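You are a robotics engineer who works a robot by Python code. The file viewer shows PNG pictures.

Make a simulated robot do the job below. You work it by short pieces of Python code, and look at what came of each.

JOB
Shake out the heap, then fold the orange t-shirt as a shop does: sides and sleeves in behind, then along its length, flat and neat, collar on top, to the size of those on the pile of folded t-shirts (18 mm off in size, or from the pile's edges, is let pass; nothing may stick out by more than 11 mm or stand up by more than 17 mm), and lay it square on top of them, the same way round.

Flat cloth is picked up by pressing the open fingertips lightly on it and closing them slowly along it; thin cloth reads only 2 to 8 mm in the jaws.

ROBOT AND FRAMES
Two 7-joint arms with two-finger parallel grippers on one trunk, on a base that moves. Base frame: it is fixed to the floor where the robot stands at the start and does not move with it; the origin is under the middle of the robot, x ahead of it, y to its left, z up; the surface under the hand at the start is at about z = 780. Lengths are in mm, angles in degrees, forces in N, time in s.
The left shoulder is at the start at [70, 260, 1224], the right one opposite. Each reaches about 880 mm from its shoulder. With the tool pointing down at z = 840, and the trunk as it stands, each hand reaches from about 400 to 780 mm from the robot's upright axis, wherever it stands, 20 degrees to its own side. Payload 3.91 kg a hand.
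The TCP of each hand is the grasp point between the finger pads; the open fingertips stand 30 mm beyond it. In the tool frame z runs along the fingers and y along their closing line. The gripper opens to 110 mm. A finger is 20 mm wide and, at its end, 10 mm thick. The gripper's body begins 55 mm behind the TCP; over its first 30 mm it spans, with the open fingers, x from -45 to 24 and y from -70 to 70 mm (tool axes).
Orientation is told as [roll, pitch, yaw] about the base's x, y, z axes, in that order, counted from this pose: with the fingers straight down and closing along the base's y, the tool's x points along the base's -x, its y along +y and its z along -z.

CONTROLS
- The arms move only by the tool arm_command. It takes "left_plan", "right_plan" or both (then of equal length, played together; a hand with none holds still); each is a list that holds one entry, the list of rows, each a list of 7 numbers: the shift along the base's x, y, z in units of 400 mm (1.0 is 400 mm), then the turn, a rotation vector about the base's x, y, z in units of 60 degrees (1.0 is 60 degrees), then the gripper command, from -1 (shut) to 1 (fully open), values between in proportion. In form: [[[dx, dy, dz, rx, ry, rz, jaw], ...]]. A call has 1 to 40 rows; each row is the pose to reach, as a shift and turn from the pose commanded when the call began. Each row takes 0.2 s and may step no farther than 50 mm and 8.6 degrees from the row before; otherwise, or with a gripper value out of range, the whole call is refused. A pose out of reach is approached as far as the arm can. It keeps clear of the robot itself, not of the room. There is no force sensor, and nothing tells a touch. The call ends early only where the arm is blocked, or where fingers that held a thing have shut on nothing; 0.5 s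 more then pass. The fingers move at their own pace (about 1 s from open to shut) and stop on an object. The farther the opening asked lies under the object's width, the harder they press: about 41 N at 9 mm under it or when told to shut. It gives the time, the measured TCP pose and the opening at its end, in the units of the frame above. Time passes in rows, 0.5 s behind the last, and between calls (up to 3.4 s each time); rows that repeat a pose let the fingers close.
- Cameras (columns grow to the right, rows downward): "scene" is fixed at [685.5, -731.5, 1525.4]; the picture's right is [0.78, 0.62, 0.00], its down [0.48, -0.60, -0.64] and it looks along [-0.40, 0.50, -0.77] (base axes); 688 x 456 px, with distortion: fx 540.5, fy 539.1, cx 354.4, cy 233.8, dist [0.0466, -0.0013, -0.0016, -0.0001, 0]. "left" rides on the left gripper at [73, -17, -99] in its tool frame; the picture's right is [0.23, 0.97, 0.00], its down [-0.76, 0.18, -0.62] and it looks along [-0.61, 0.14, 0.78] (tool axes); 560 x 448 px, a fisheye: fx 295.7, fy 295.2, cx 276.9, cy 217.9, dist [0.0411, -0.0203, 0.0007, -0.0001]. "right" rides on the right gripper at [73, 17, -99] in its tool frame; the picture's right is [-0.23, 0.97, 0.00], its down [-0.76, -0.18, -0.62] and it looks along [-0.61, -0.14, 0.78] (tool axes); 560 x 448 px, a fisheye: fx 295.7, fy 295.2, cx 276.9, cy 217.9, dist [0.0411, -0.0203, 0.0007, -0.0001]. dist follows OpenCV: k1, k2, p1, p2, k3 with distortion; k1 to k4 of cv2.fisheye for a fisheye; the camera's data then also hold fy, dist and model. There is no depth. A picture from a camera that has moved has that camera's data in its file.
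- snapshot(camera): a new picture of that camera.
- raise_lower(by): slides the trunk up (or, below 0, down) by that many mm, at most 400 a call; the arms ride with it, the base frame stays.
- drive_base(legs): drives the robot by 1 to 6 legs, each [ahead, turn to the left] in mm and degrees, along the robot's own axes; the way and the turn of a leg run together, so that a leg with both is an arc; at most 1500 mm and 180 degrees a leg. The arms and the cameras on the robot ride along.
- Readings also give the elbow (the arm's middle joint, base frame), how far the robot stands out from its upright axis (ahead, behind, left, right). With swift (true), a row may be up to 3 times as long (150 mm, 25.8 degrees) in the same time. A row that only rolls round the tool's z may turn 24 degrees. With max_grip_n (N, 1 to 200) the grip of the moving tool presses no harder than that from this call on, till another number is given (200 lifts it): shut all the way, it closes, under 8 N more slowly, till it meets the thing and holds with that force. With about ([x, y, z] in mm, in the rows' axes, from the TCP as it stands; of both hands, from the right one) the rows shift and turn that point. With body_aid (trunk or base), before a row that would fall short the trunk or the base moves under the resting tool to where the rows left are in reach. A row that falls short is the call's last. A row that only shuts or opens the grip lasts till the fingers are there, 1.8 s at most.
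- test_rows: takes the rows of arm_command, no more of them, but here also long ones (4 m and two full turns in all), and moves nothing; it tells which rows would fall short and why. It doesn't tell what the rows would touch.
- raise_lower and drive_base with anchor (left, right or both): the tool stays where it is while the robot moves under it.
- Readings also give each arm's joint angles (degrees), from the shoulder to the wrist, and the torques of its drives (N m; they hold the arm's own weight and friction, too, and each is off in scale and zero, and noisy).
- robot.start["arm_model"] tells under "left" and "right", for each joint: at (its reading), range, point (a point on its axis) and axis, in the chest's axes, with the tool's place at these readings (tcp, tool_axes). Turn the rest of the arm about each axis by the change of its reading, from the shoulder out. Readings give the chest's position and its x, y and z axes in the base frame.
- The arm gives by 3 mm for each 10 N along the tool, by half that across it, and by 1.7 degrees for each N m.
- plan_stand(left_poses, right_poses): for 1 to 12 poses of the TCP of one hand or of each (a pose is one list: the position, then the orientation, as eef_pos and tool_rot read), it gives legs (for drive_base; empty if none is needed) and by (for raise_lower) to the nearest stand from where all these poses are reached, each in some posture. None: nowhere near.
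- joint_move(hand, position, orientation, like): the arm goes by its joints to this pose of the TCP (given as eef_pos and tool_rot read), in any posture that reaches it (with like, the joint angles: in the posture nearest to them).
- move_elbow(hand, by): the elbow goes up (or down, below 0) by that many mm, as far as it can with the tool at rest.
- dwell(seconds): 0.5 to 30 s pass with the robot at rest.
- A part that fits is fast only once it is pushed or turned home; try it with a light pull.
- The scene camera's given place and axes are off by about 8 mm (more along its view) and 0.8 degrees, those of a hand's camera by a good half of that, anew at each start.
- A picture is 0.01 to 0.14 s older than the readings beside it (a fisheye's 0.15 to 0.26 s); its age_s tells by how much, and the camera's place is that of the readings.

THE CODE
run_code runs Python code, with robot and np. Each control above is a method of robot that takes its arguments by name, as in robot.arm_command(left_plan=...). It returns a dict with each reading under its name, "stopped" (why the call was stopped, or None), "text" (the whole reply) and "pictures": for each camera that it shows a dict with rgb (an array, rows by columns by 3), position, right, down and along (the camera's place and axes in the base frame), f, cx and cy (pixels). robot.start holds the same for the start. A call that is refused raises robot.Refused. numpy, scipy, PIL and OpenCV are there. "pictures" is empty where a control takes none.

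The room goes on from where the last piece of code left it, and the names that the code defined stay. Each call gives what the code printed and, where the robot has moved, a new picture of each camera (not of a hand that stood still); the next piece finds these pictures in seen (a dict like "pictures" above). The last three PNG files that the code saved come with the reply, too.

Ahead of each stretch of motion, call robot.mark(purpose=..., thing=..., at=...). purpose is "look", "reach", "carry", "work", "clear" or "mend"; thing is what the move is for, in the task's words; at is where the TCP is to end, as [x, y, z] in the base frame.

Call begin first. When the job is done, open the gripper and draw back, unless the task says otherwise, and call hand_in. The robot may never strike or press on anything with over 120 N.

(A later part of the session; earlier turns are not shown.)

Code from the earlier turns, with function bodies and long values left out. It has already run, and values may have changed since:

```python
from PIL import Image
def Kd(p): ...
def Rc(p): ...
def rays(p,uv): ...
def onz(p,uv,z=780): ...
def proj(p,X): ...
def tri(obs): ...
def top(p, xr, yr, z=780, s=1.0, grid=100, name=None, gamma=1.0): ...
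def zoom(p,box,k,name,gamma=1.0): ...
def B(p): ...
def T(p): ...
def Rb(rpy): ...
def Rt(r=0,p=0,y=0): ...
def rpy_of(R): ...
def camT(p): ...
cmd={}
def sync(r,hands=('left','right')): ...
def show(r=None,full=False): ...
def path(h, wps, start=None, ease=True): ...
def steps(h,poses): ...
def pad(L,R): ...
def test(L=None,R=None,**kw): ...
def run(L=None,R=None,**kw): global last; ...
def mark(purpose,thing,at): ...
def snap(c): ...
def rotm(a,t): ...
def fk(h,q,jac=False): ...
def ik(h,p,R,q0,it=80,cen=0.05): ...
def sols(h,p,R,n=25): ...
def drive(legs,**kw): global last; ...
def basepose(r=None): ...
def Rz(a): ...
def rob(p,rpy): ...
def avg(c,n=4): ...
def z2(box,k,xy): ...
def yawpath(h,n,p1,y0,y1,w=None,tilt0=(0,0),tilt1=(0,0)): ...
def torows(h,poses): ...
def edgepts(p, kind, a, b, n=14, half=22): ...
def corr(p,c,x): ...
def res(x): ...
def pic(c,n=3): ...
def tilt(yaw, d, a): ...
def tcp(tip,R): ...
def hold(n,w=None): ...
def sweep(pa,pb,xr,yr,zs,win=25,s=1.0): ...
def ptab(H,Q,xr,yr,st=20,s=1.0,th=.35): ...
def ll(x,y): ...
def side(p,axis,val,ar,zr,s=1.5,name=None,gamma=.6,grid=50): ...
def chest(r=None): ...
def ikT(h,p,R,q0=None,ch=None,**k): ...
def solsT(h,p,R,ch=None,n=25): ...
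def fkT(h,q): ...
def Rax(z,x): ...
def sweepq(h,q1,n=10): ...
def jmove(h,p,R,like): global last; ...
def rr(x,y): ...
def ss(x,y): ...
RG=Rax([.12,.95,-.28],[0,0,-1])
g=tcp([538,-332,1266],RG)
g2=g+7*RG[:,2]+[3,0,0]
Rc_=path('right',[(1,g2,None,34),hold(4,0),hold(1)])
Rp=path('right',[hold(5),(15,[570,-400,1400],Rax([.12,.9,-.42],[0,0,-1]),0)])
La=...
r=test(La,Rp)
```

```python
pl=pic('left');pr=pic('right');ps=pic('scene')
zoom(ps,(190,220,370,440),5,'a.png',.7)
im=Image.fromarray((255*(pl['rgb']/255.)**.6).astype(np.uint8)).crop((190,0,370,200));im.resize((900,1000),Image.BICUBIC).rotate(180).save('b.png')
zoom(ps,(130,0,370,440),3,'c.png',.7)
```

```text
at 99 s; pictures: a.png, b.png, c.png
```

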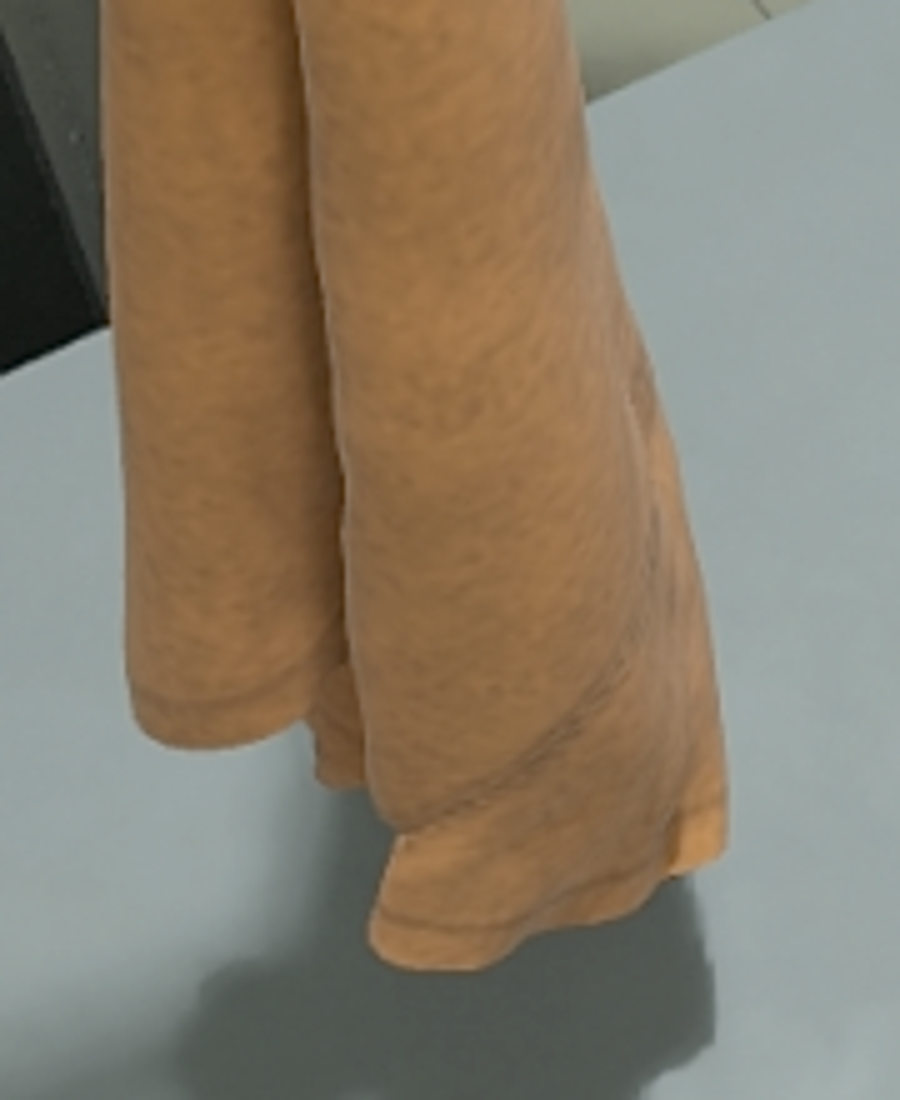

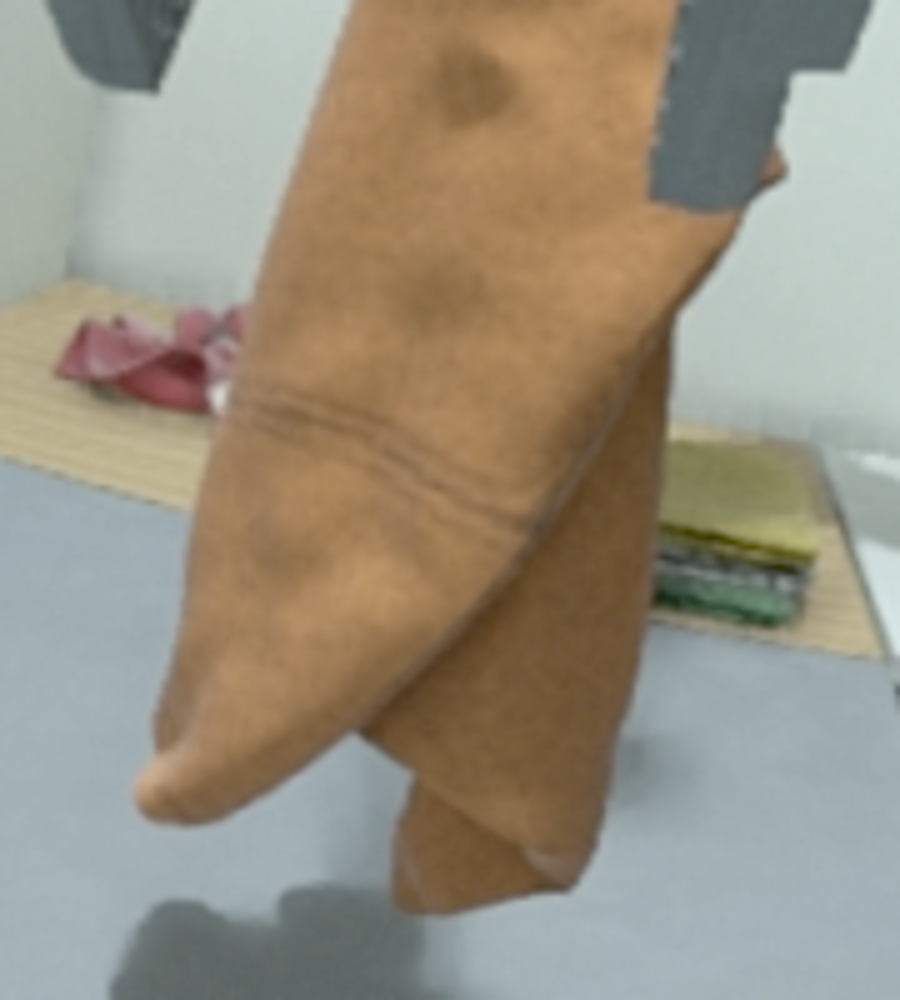

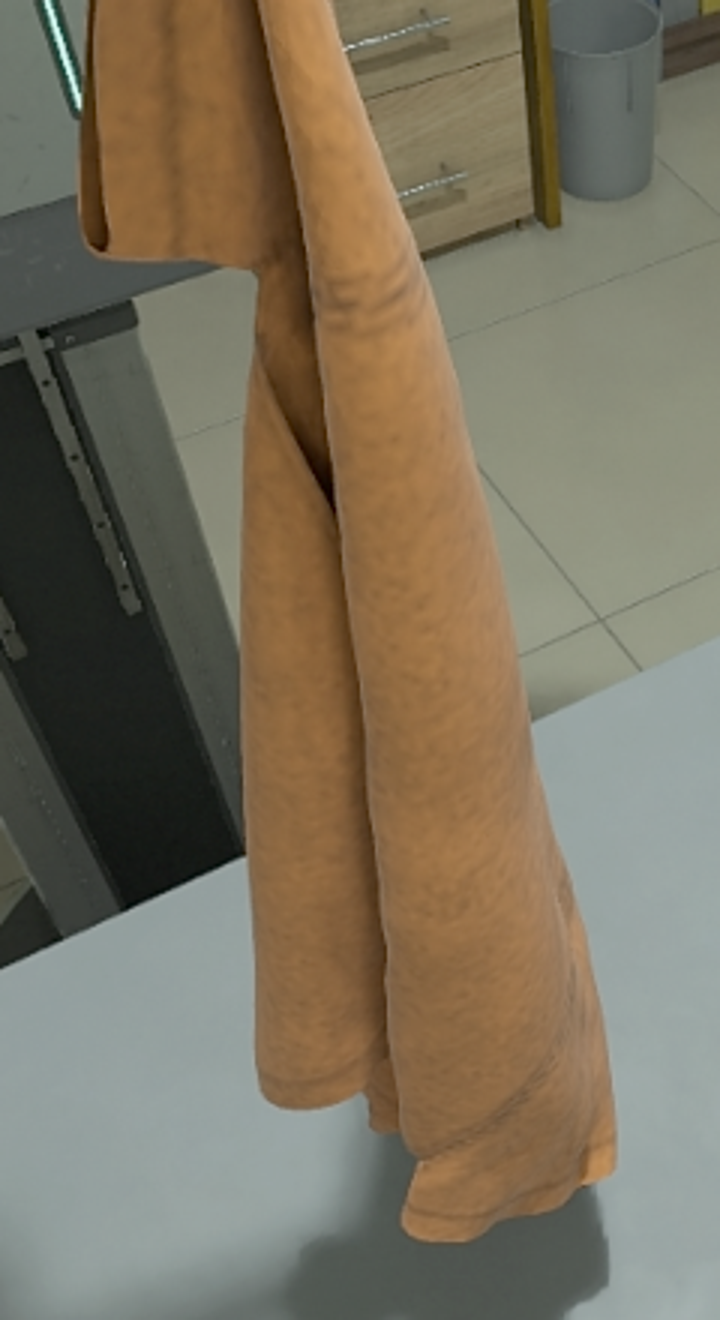

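```python
def ll(x,y): return z2((190,0),5,(899-x,999-y))
def ss(x,y): return z2((190,220),5,(x,y))
for nm,a,b in(('cuff top',(145,805),(715,862)),('cuff top b',(190,822),(715,862)),('cuff under',(158,745),(380,950)),('armpit',(232,395),(400,835)),('seam mid',(232,395),(630,660)),('shoulder',(540,530),(635,390)),('hem low',(410,905),(325,780)),('hem',(570,885),(190,748))):
    print(nm,tri([(pl,ll(*a)),(ps,ss(*b))]))
side(pl,'v',-320,(450,750),(820,1200),2.5,'a.png');side(ps,'u',610,(-480,-230),(820,1200),2.5,'b.png');print(pl['position'])
```

```text
cuff top (array([ 635.70037325, -336.59402792,  881.26619614]), [1.2, 1.2])
cuff top b (array([ 628.10566278, -337.50608156,  876.47784789]), [7.0, 7.0])
cuff under (array([ 630.09692887, -406.83240129,  871.8524116 ]), [21.4, 21.4])
armpit (array([ 642.53444368, -407.18668011,  987.89760106]), [3.8, 3.8])
seam mid (array([ 634.95750366, -351.98216688, 1003.3165104 ]), [1.6, 1.6])
shoulder (array([ 557.92282233, -315.73897282,  993.58816092]), [12.9, 12.9])
hem low (array([ 551.13728757, -402.21506341,  831.97228316]), [9.2, 9.2])
hem (array([ 509.59657536, -432.04400836,  827.59023584]), [1.0, 1.0])
[ 547.65971161   21.97399534 1125.77829208]
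at 99 s; pictures: a.png, b.png
```

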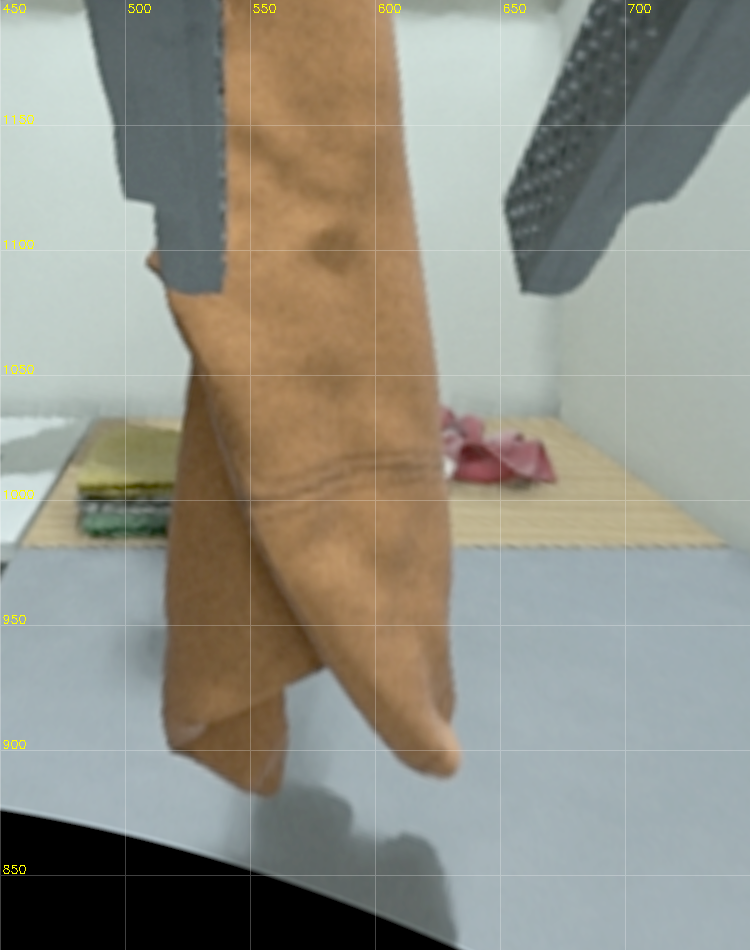

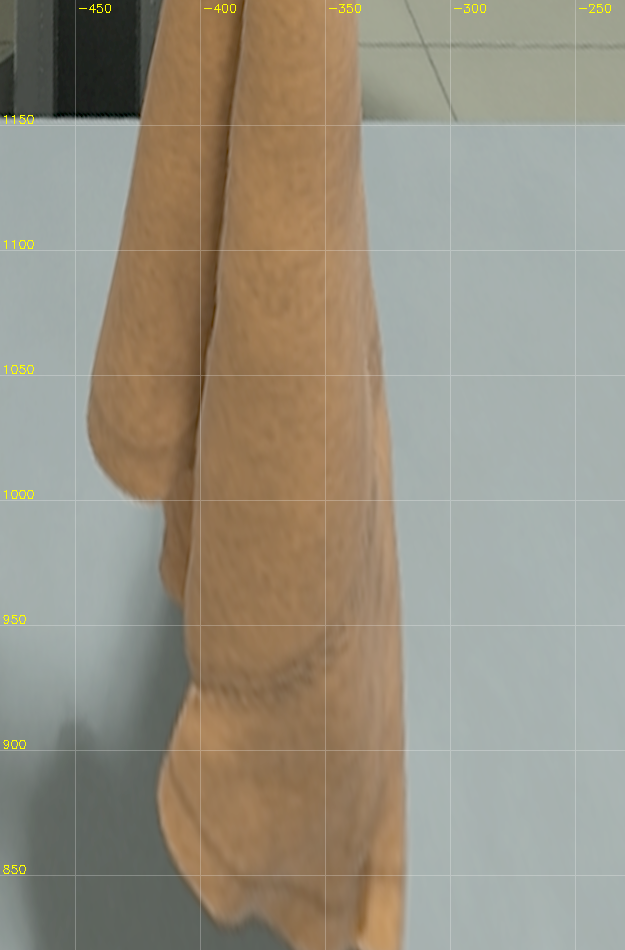

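```python
tip=cmd['right'][0]+25*cmd['right'][1][:,2];Rn=Rz(-60)@cmd['right'][1]
Rp=path('right',[(16,tip+[0,10,0]-25*Rn[:,2],Rn,0)])
RL=Rax([.5,-.87,-.18],[0,0,-1])
La=path('left',[(16,[535,-195,1030],RL,50)])
r=test(La,Rp)
if 'short' not in r['text']:
    mark('reach','left shoulder of the orange t-shirt',La[-1][0]);run(La,Rp);show()
```

```text
left 16 max step (np.float64(12.7), np.float64(3.6))
right 16 max step (np.float64(2.8), np.float64(5.6))
right hand would fall short: row 15, 16 (row 15: joint 5, 7 at its end (1 is at the shoulder); short by 3.0 mm and 4.0 degrees; another posture of the arm reaches the last pose; with body_aid the robot looks for a place from which the rows are in reach)
at 99 s; pictures: scene
```

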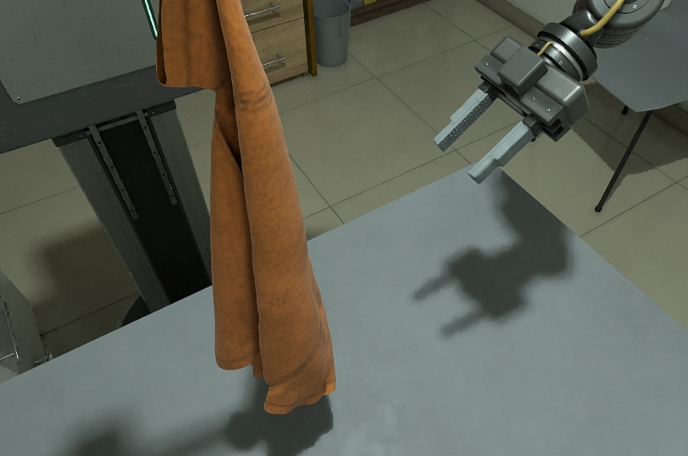

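```python
Rn=Rz(-50)@cmd['right'][1]
Rp=path('right',[(16,tip+[30,0,0]-25*Rn[:,2],Rn,0)])
RL=Rax([.6,-.8,-.18],[0,0,-1])
La=path('left',[(16,[550,-215,1025],RL,50)])
r=test(La,Rp)
if 'short' not in r['text']:
    mark('reach','left shoulder of the orange t-shirt',La[-1][0]);run(La,Rp);show()
```

```text
left 16 max step (np.float64(14.0), np.float64(4.1))
right 16 max step (np.float64(1.6), np.float64(4.7))
every row is in reach
left pos [ 550.1 -214.4 1024.8] rpy [ -0.  -79.9 -53. ] w 50.0 | cmd [ 550. -215. 1025.] q [78.3, 68.1, -116.8, 131.1, 20.5, -8.7, 63.7] elbow [ 309.  188. 1176.]
right pos [ 584.  -389.8 1400.3] rpy [  0.3 -65.1  32.3] w 2.5 | cmd [ 583.8 -389.7 1400. ] q [138.2, 16.9, -86.0, 110.0, -64.2, -11.4, 161.8] elbow [ 387. -754. 1502.]
t 102.4 stopped None base [  70.9 -412.2] -0.5 chest z 1223.5
at 102 s; pictures: scene, right, left
```

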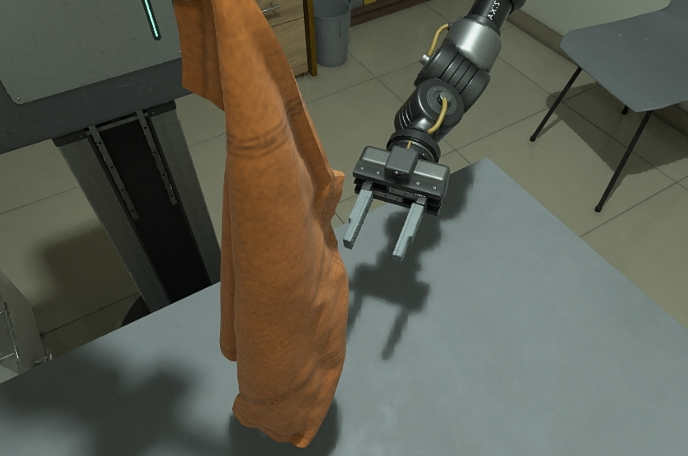

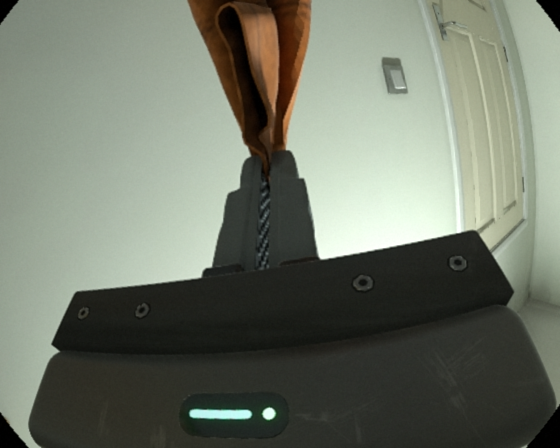

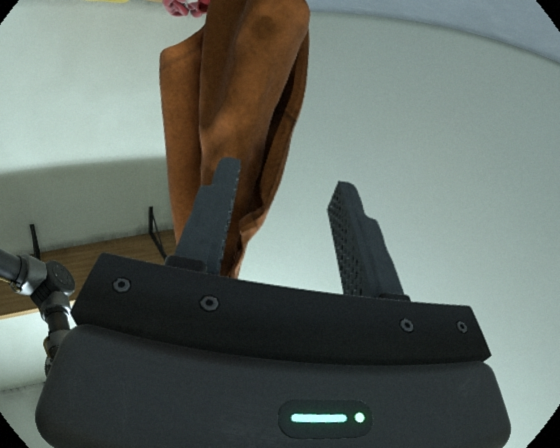

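```python
pl=pic('left');ps=pic('scene')
zoom(ps,(170,0,430,456),3,'a.png',.7)
im=Image.fromarray((255*(pl['rgb']/255.)**.5).astype(np.uint8)).crop((130,0,380,290));im.resize((1000,1160),Image.BICUBIC).rotate(180).save('b.png')
```

```text
at 103 s; pictures: a.png, b.png
```

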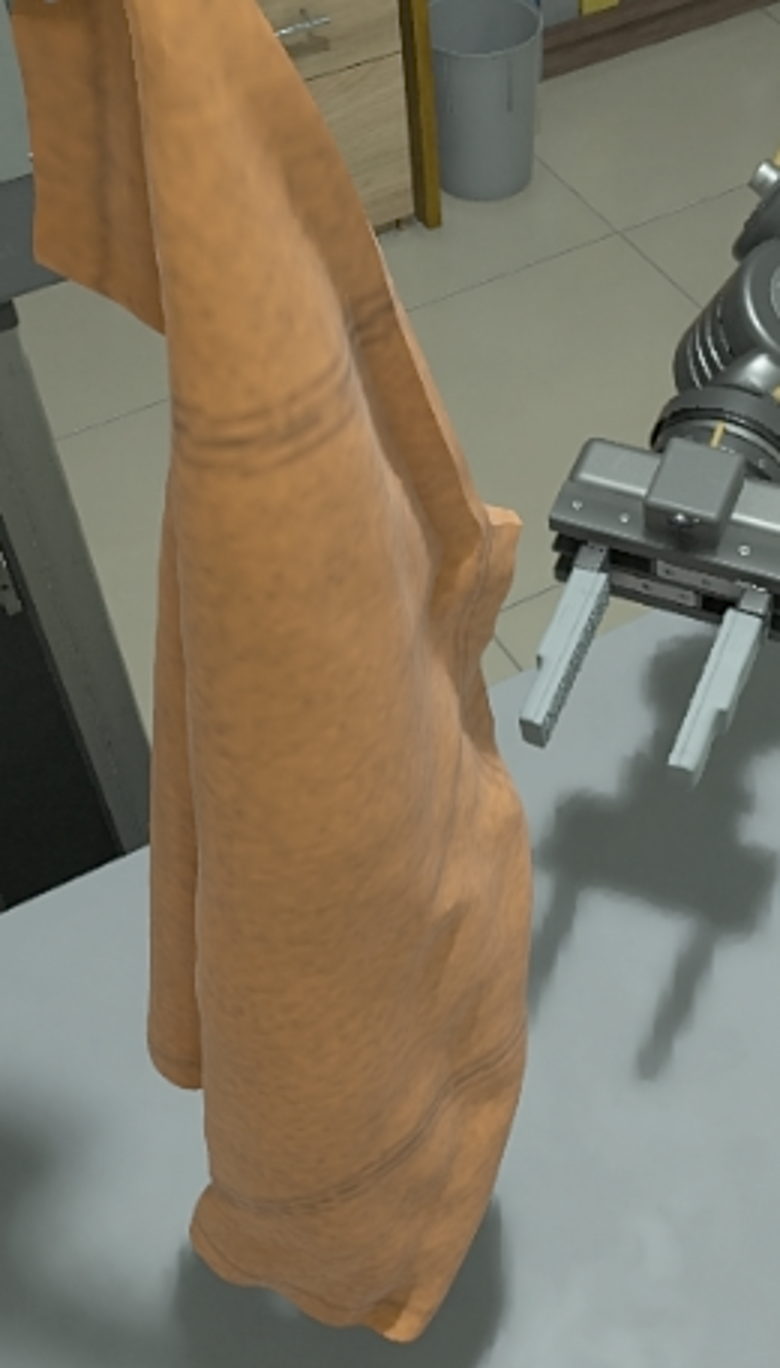

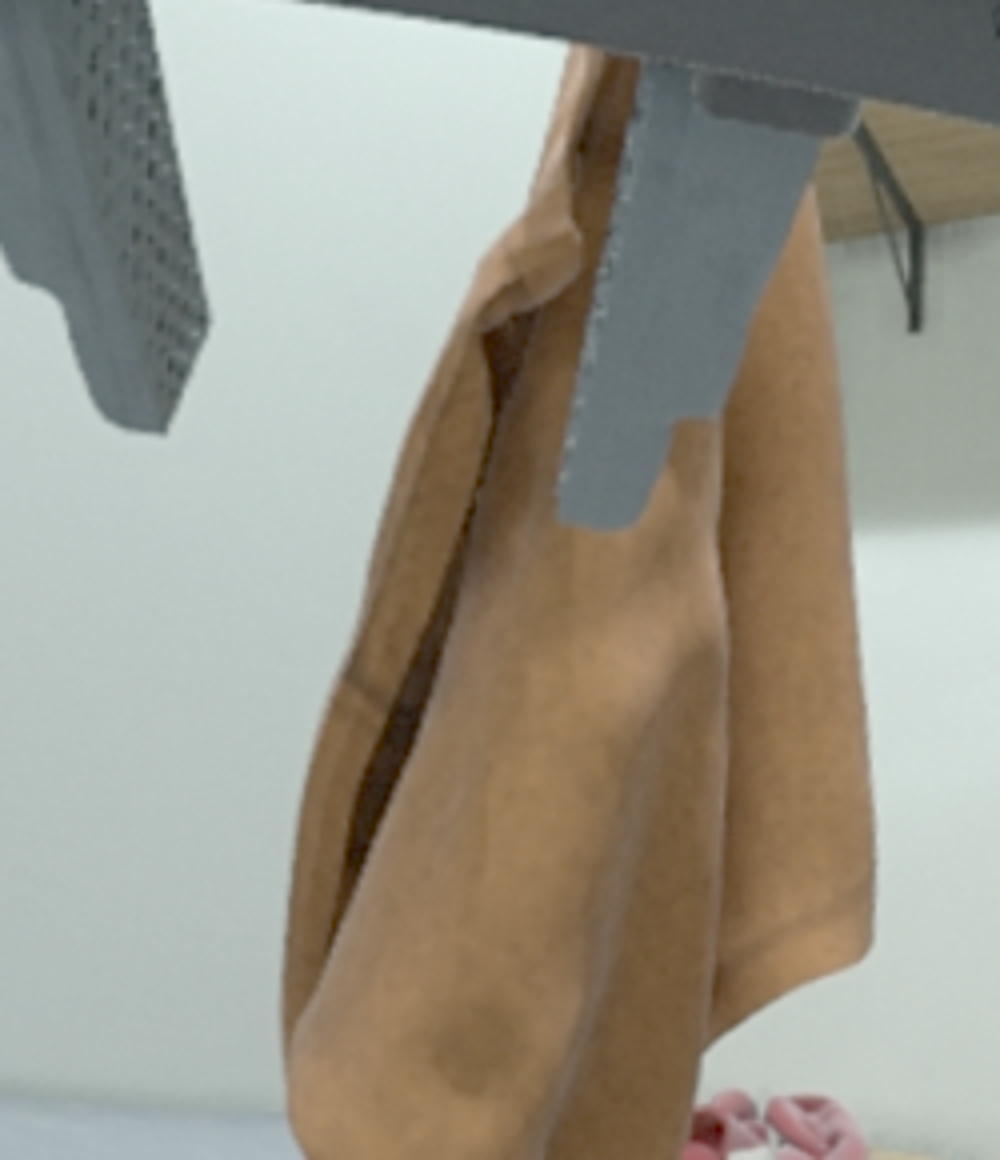

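```python
def ll(x,y): return z2((130,0),4,(999-x,1159-y))
def ss(x,y): return z2((170,0),3,(x,y))
print('shoulder seam',tri([(pl,ll(335,685)),(ps,ss(523,1040))]),tri([(pl,ll(385,712)),(ps,ss(523,1040))]))
print('collar pt',tri([(pl,ll(580,250)),(ps,ss(520,515))]),tri([(pl,ll(485,330)),(ps,ss(520,515))]),tri([(pl,ll(485,330)),(ps,ss(495,750))]))
print('hem corner',tri([(pl,ll(870,955)),(ps,ss(155,1060))]))
print(pl['position'],cmd['left'][0])
for a in((335,685),(385,712),(425,715),(480,520),(300,1050),(720,640)):
    d=rays(pl,[ll(*a)])[0];print(a,[np.round(pl['position']+d*t) for t in(200,240,280,320)])
zoom(ps,(290,250,370,400),8,'a.png',.7)
```

```text
shoulder seam (array([ 646.04292421, -323.00818951, 1001.61387232]), [0.6, 0.6]) (array([ 639.14298933, -325.06298404,  996.8704081 ]), [6.2, 6.2])
collar pt (array([ 496.11442952, -214.23290824, 1043.34399363]), [31.0, 31.0]) (array([ 472.26413705, -189.23325678, 1013.25569744]), [35.6, 35.6]) (array([ 581.85018381, -284.9575383 , 1064.53908891]), [9.2, 9.2])
hem corner (array([ 557.90821461, -435.1777472 ,  961.60879882]), [2.8, 2.8])
[ 462.35453836 -133.77745023  966.21205614] [ 550. -215. 1025.]
(335, 685) [array([ 600., -276.,  993.]), array([ 628., -305.,  998.]), array([ 655., -333., 1004.]), array([ 683., -362., 1009.])]
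(385, 712) [array([ 594., -283.,  990.]), array([ 620., -312.,  995.]), array([ 646., -342., 1000.]), array([ 672., -372., 1005.])]
(425, 715) [array([ 589., -287.,  991.]), array([ 614., -317.,  996.]), array([ 639., -348., 1002.]), array([ 664., -379., 1007.])]
(480, 520) [array([ 583., -283., 1025.]), array([ 607., -312., 1036.]), array([ 631., -342., 1048.]), array([ 655., -372., 1060.])]
(300, 1050) [array([ 593., -281.,  933.]), array([ 619., -311.,  926.]), array([ 645., -340.,  920.]), array([ 672., -370.,  913.])]
(720, 640) [array([ 548., -308., 1012.]), array([ 566., -343., 1021.]), array([ 583., -378., 1030.]), array([ 600., -413., 1039.])]
at 103 s; pictures: a.png
```

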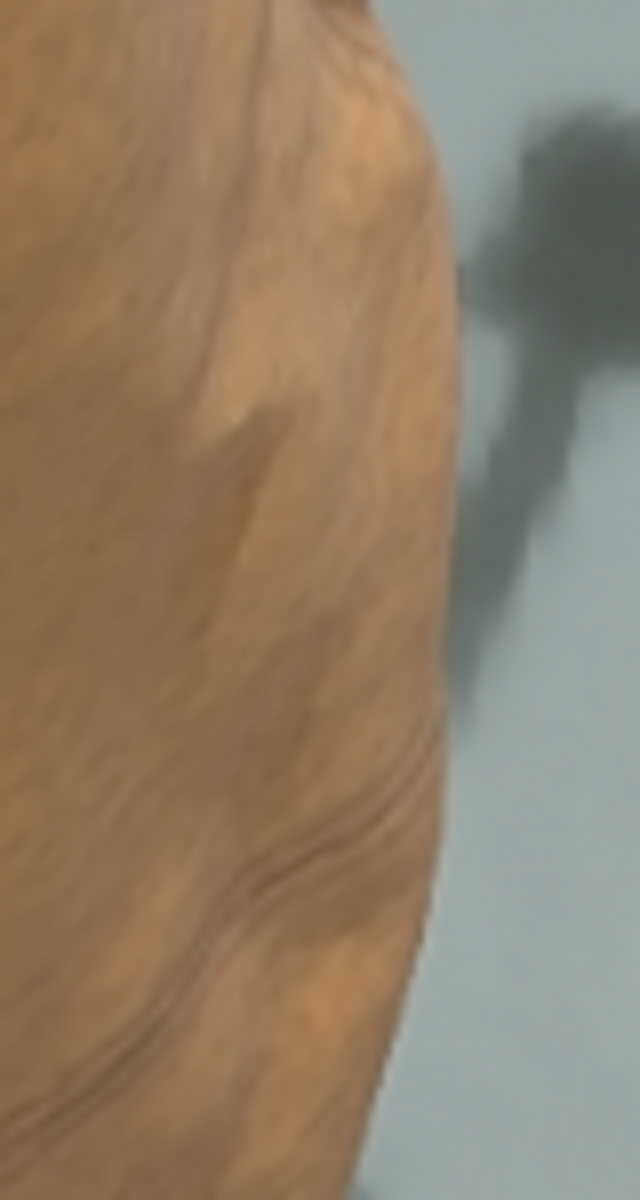

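```python
RL=Rax([.55,-.83,-.12],[0,0,-1]);g=tcp([659,-340,1003],RL)
La=path('left',[(6,g-55*RL[:,2],RL,30),(5,g,None,30)])
r=test(La)
if 'short' not in r['text']:
    mark('reach','left shoulder of the orange t-shirt',g);run(La);show()
    pl=pic('left');ps=pic('scene')
    zoom(ps,(250,230,450,456),4,'a.png',.7);zoom(pl,(170,30,410,290),4,'b.png',.5)
```

```text
left 11 max step (np.float64(18.5), np.float64(1.1))
every row is in reach
left pos [ 642.8 -314.6 1006.4] rpy [  0.6 -83.  -57.1] w 29.8 | cmd [ 642.5 -315.2 1006.6] q [75.8, 46.3, -111.7, 111.9, 22.5, -8.4, 70.0] elbow [ 418.  101. 1144.]
right pos [ 584.2 -389.9 1400.2] rpy [  0.3 -65.   32.3] w 2.5 | cmd [ 583.8 -389.7 1400. ] q [138.1, 16.9, -86.0, 110.1, -64.2, -11.5, 161.8] elbow [ 387. -754. 1502.]
t 105.4 stopped None base [  70.9 -412.2] -0.5 chest z 1224.1
at 106 s; pictures: scene, left, a.png, b.png
```

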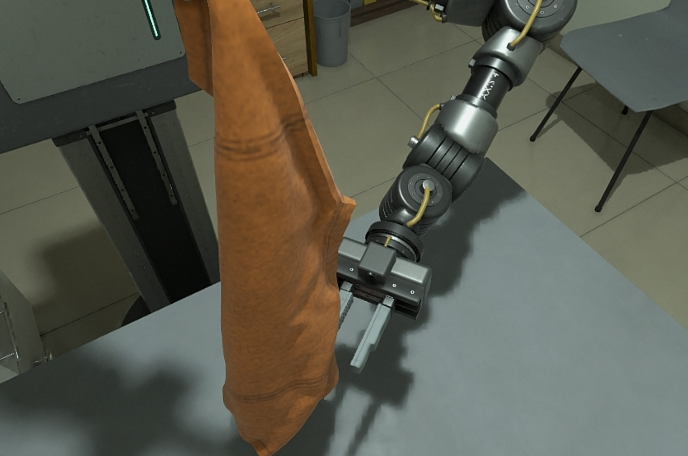

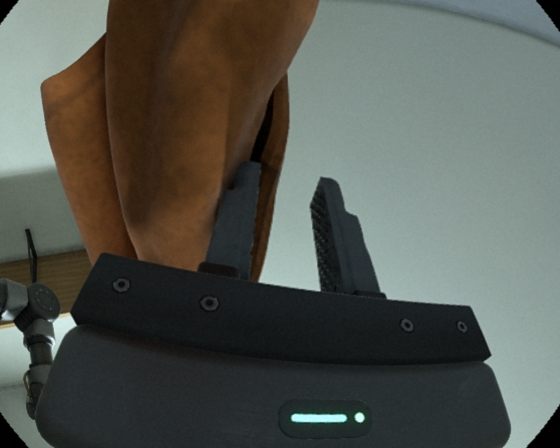

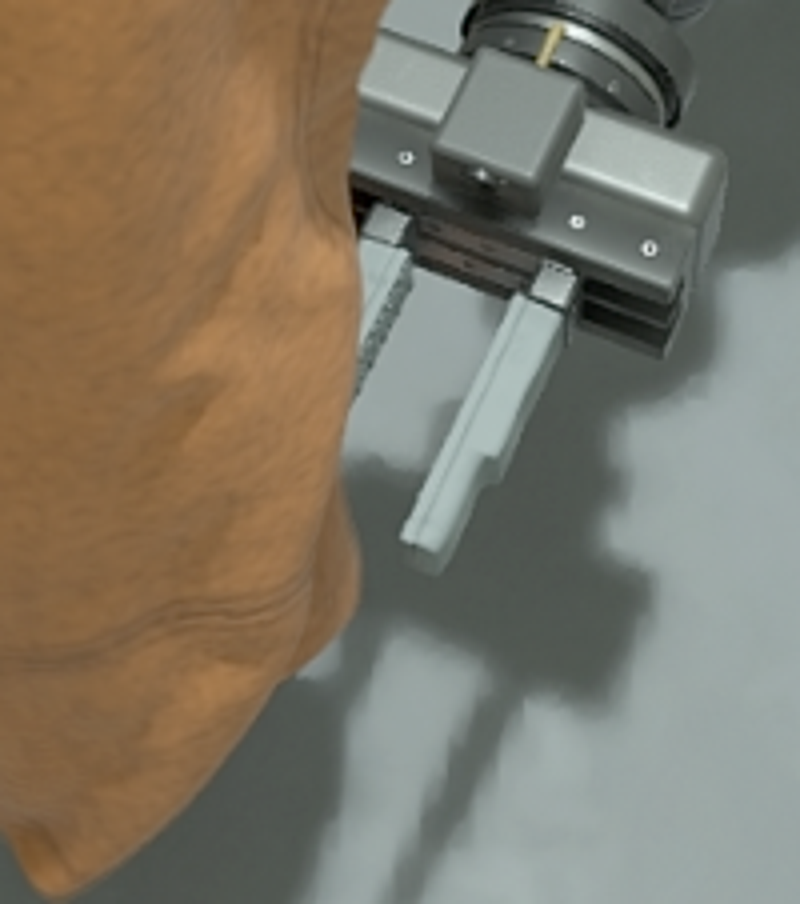

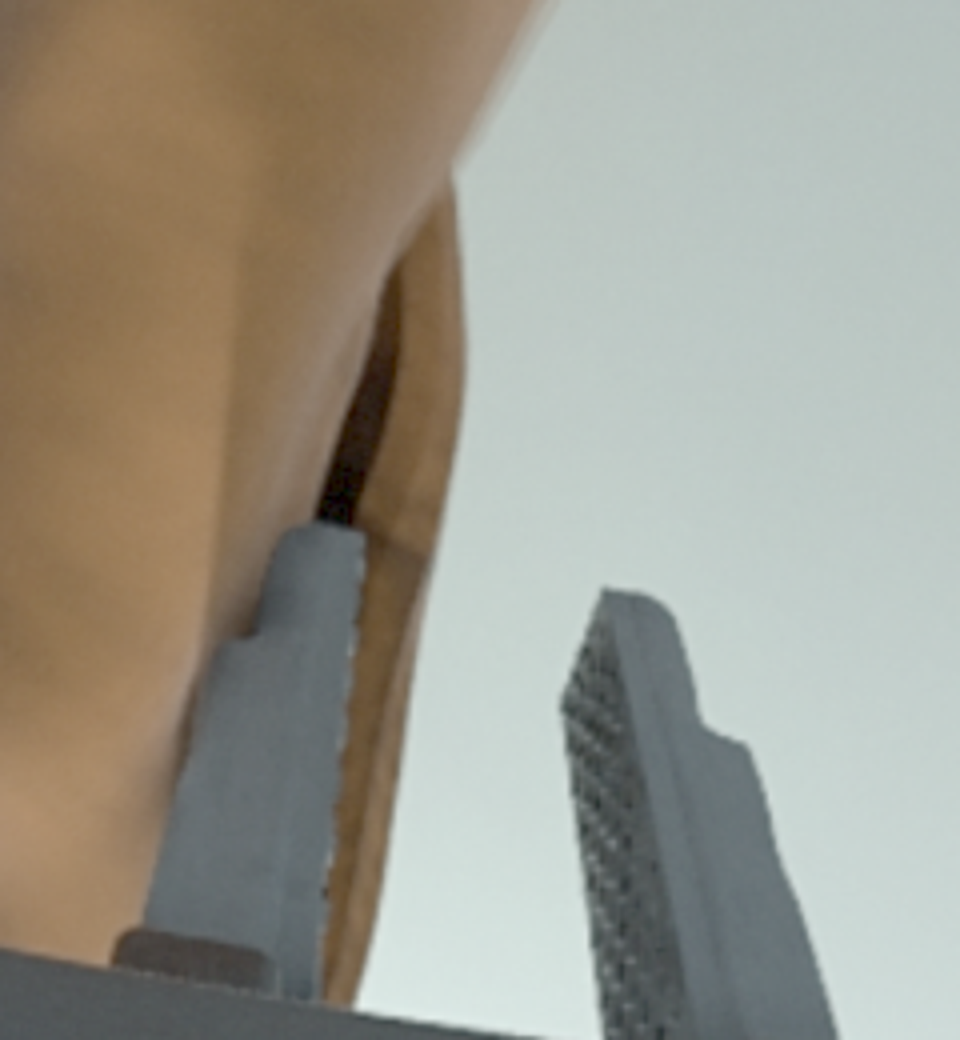

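```python
pl=pic('left');ps=pic('scene')
zoom(ps,(250,230,450,456),4,'a.png',.7);zoom(pl,(170,30,410,290),4,'b.png',.5)
X,e=tri([(pl,z2((170,30),4,(420,555))),(ps,z2((250,230),4,(308,585)))]);print(X,e,(X-cmd['left'][0])@cmd['left'][1])
print(proj(ps,[cmd['left'][0]+cmd['left'][1]@np.array([0,y,30]) for y in(-15,15)]))
```

```text
[ 665.03654223 -356.376321   1004.03797951] [1.8, 1.8] [-3.06291382 -4.01394372 46.739413  ]
[[323.00362372 357.49888829]
 [349.0242425  368.51875291]]
at 108 s; pictures: a.png, b.png
```

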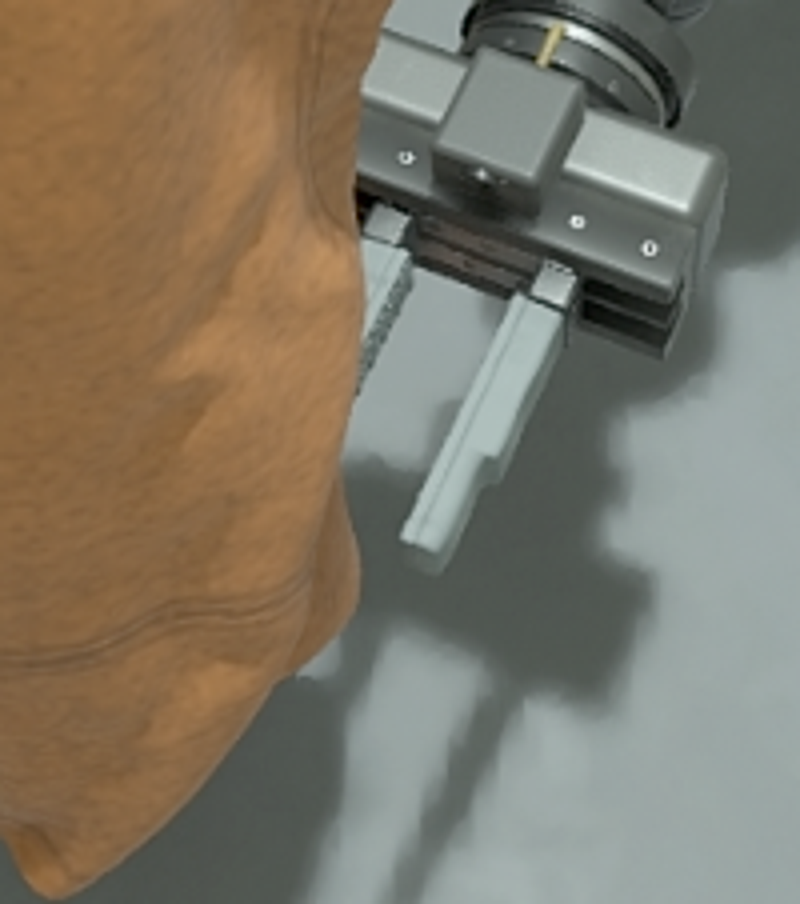

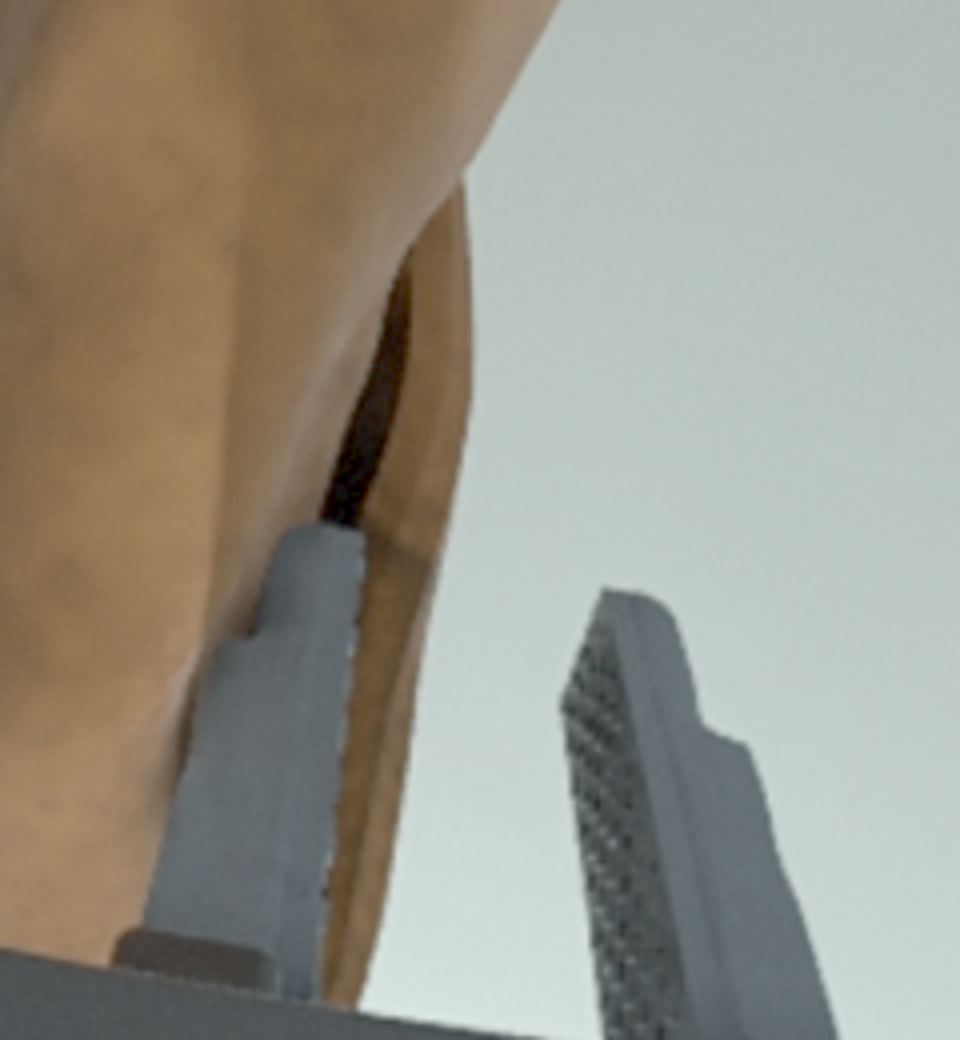

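```python
p0,R_,_=cmd['left'];ft=p0+R_@np.array([0,-15,30]);Rn=Rz(-20)@R_
La=path('left',[(6,ft+8*R_[:,2]-Rn@np.array([0,-15,30]),Rn,30),hold(3)])
mark('reach','left shoulder of the orange t-shirt',La[-1][0]);run(La);show()
```

```text
left pos [ 658.9 -321.4 1005.1] rpy [ -0.6 -83.2 -75.9] w 29.8 | cmd [ 658.5 -322.4 1005.6] q [79.9, 42.1, -113.1, 95.6, 17.4, 21.9, 76.1] elbow [ 440.   79. 1160.]
right pos [ 584.2 -389.8 1400.2] rpy [  0.4 -65.   32.3] w 2.5 | cmd [ 583.8 -389.7 1400. ] q [138.1, 16.9, -86.0, 110.1, -64.2, -11.6, 161.9] elbow [ 388. -753. 1502.]
t 109.9 stopped None base [  70.9 -412.2] -0.5 chest z 1224.3
at 110 s; pictures: scene, left
```

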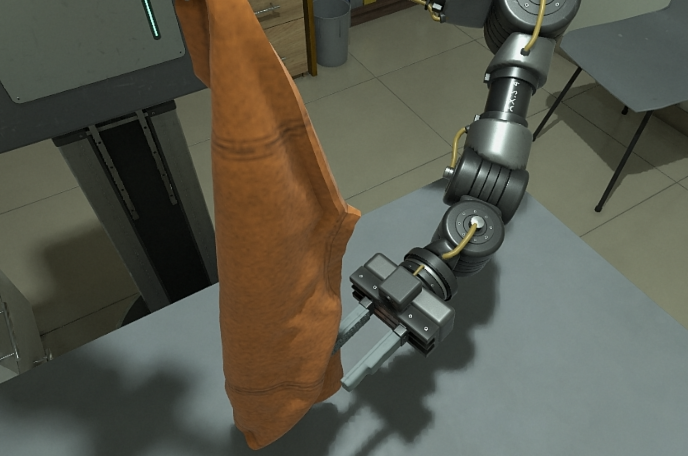

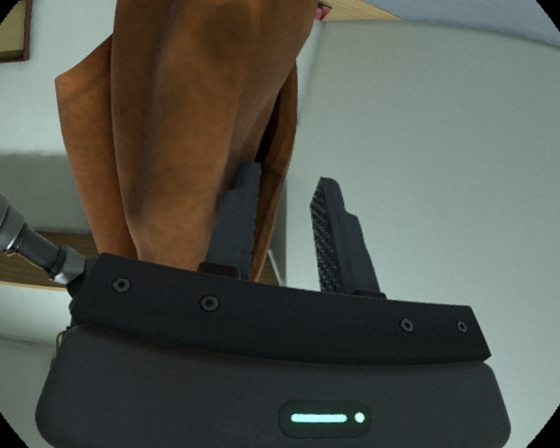

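```python
pl=pic('left');ps=pic('scene')
zoom(ps,(250,230,450,456),4,'a.png',.7);zoom(pl,(170,30,410,290),4,'b.png',.5)
```

```text
at 110 s; pictures: a.png, b.png
```

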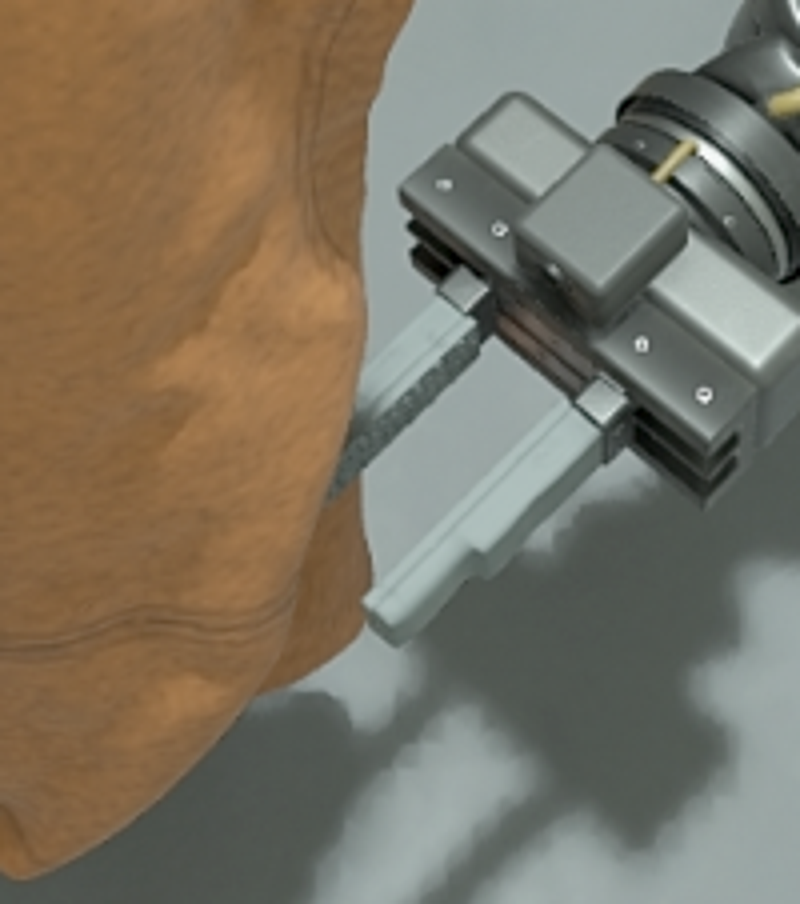

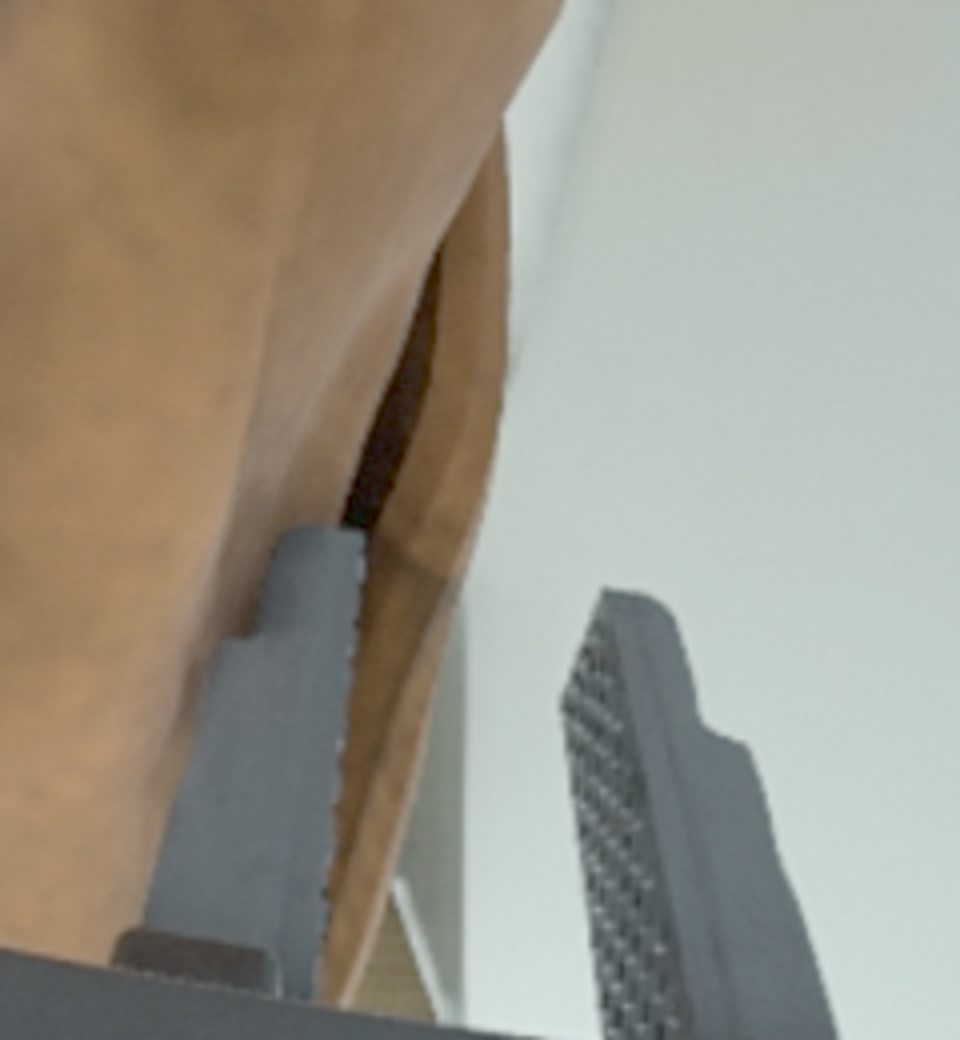

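```python
p0,R_,_=cmd['left']
RL=Rax([0,-.94,-.3],[.45,0,-.89])
La=path('left',[(5,p0-80*R_[:,2]+[10,0,0],None,40),(14,[645,-215,955],RL,44)])
Rp=path('right',[hold(3),(16,[570,-400,1430],Rax([.12,.9,-.42],[0,0,-1]),0)])
r=test(La,Rp)
if 'short' not in r['text']:
    mark('mend','left sleeve of the orange t-shirt',La[-1][0]);run(La,Rp);show()
```

```text
left 19 max step (np.float64(22.1), np.float64(3.7))
right 19 max step (np.float64(3.2), np.float64(4.7))
every row is in reach
left pos [ 645.2 -214.5  954.6] rpy [  56.2  -57.4 -150.6] w 43.9 | cmd [ 645. -215.  955.] q [86.5, 45.6, -126.1, 83.4, 14.1, 48.1, 44.3] elbow [ 428.   99. 1188.]
right pos [ 570.5 -400.3 1430. ] rpy [  0.1 -65.3  82.1] w 2.5 | cmd [ 570. -400. 1430.] q [122.6, 28.5, -77.3, 94.7, -40.4, 29.2, 112.6] elbow [ 429. -828. 1417.]
t 114.2 stopped None base [  70.9 -412.2] -0.5 chest z 1224.0
at 114 s; pictures: scene, right, left
```

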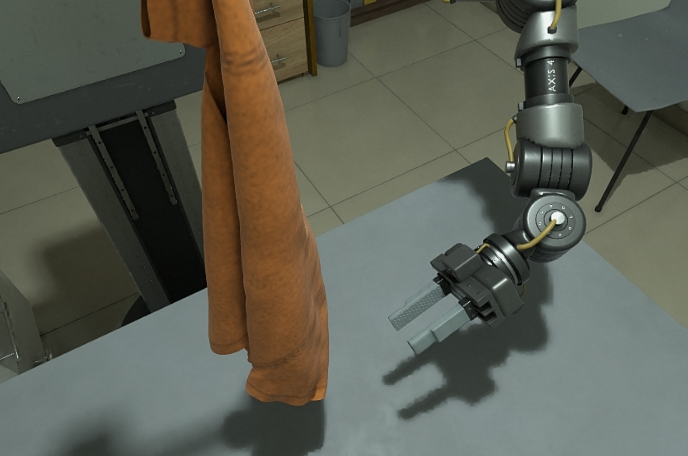

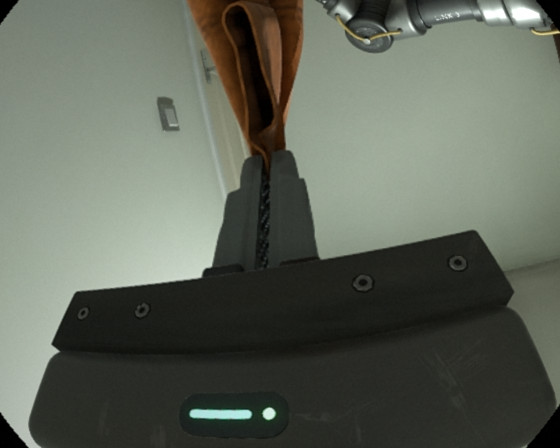

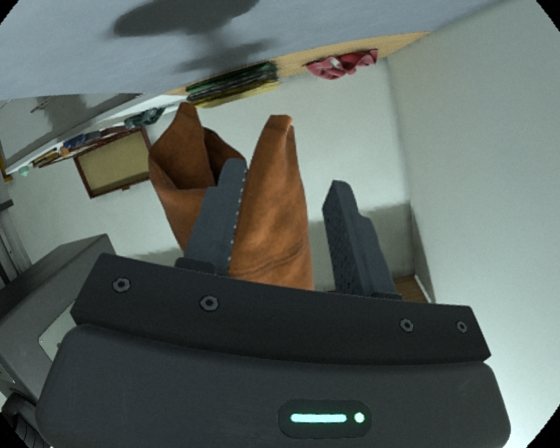

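```python
pl=pic('left');ps=pic('scene')
zoom(ps,(230,250,430,456),4,'a.png',.7);zoom(pl,(170,30,410,290),4,'b.png',.5)
```

```text
at 115 s; pictures: a.png, b.png
```

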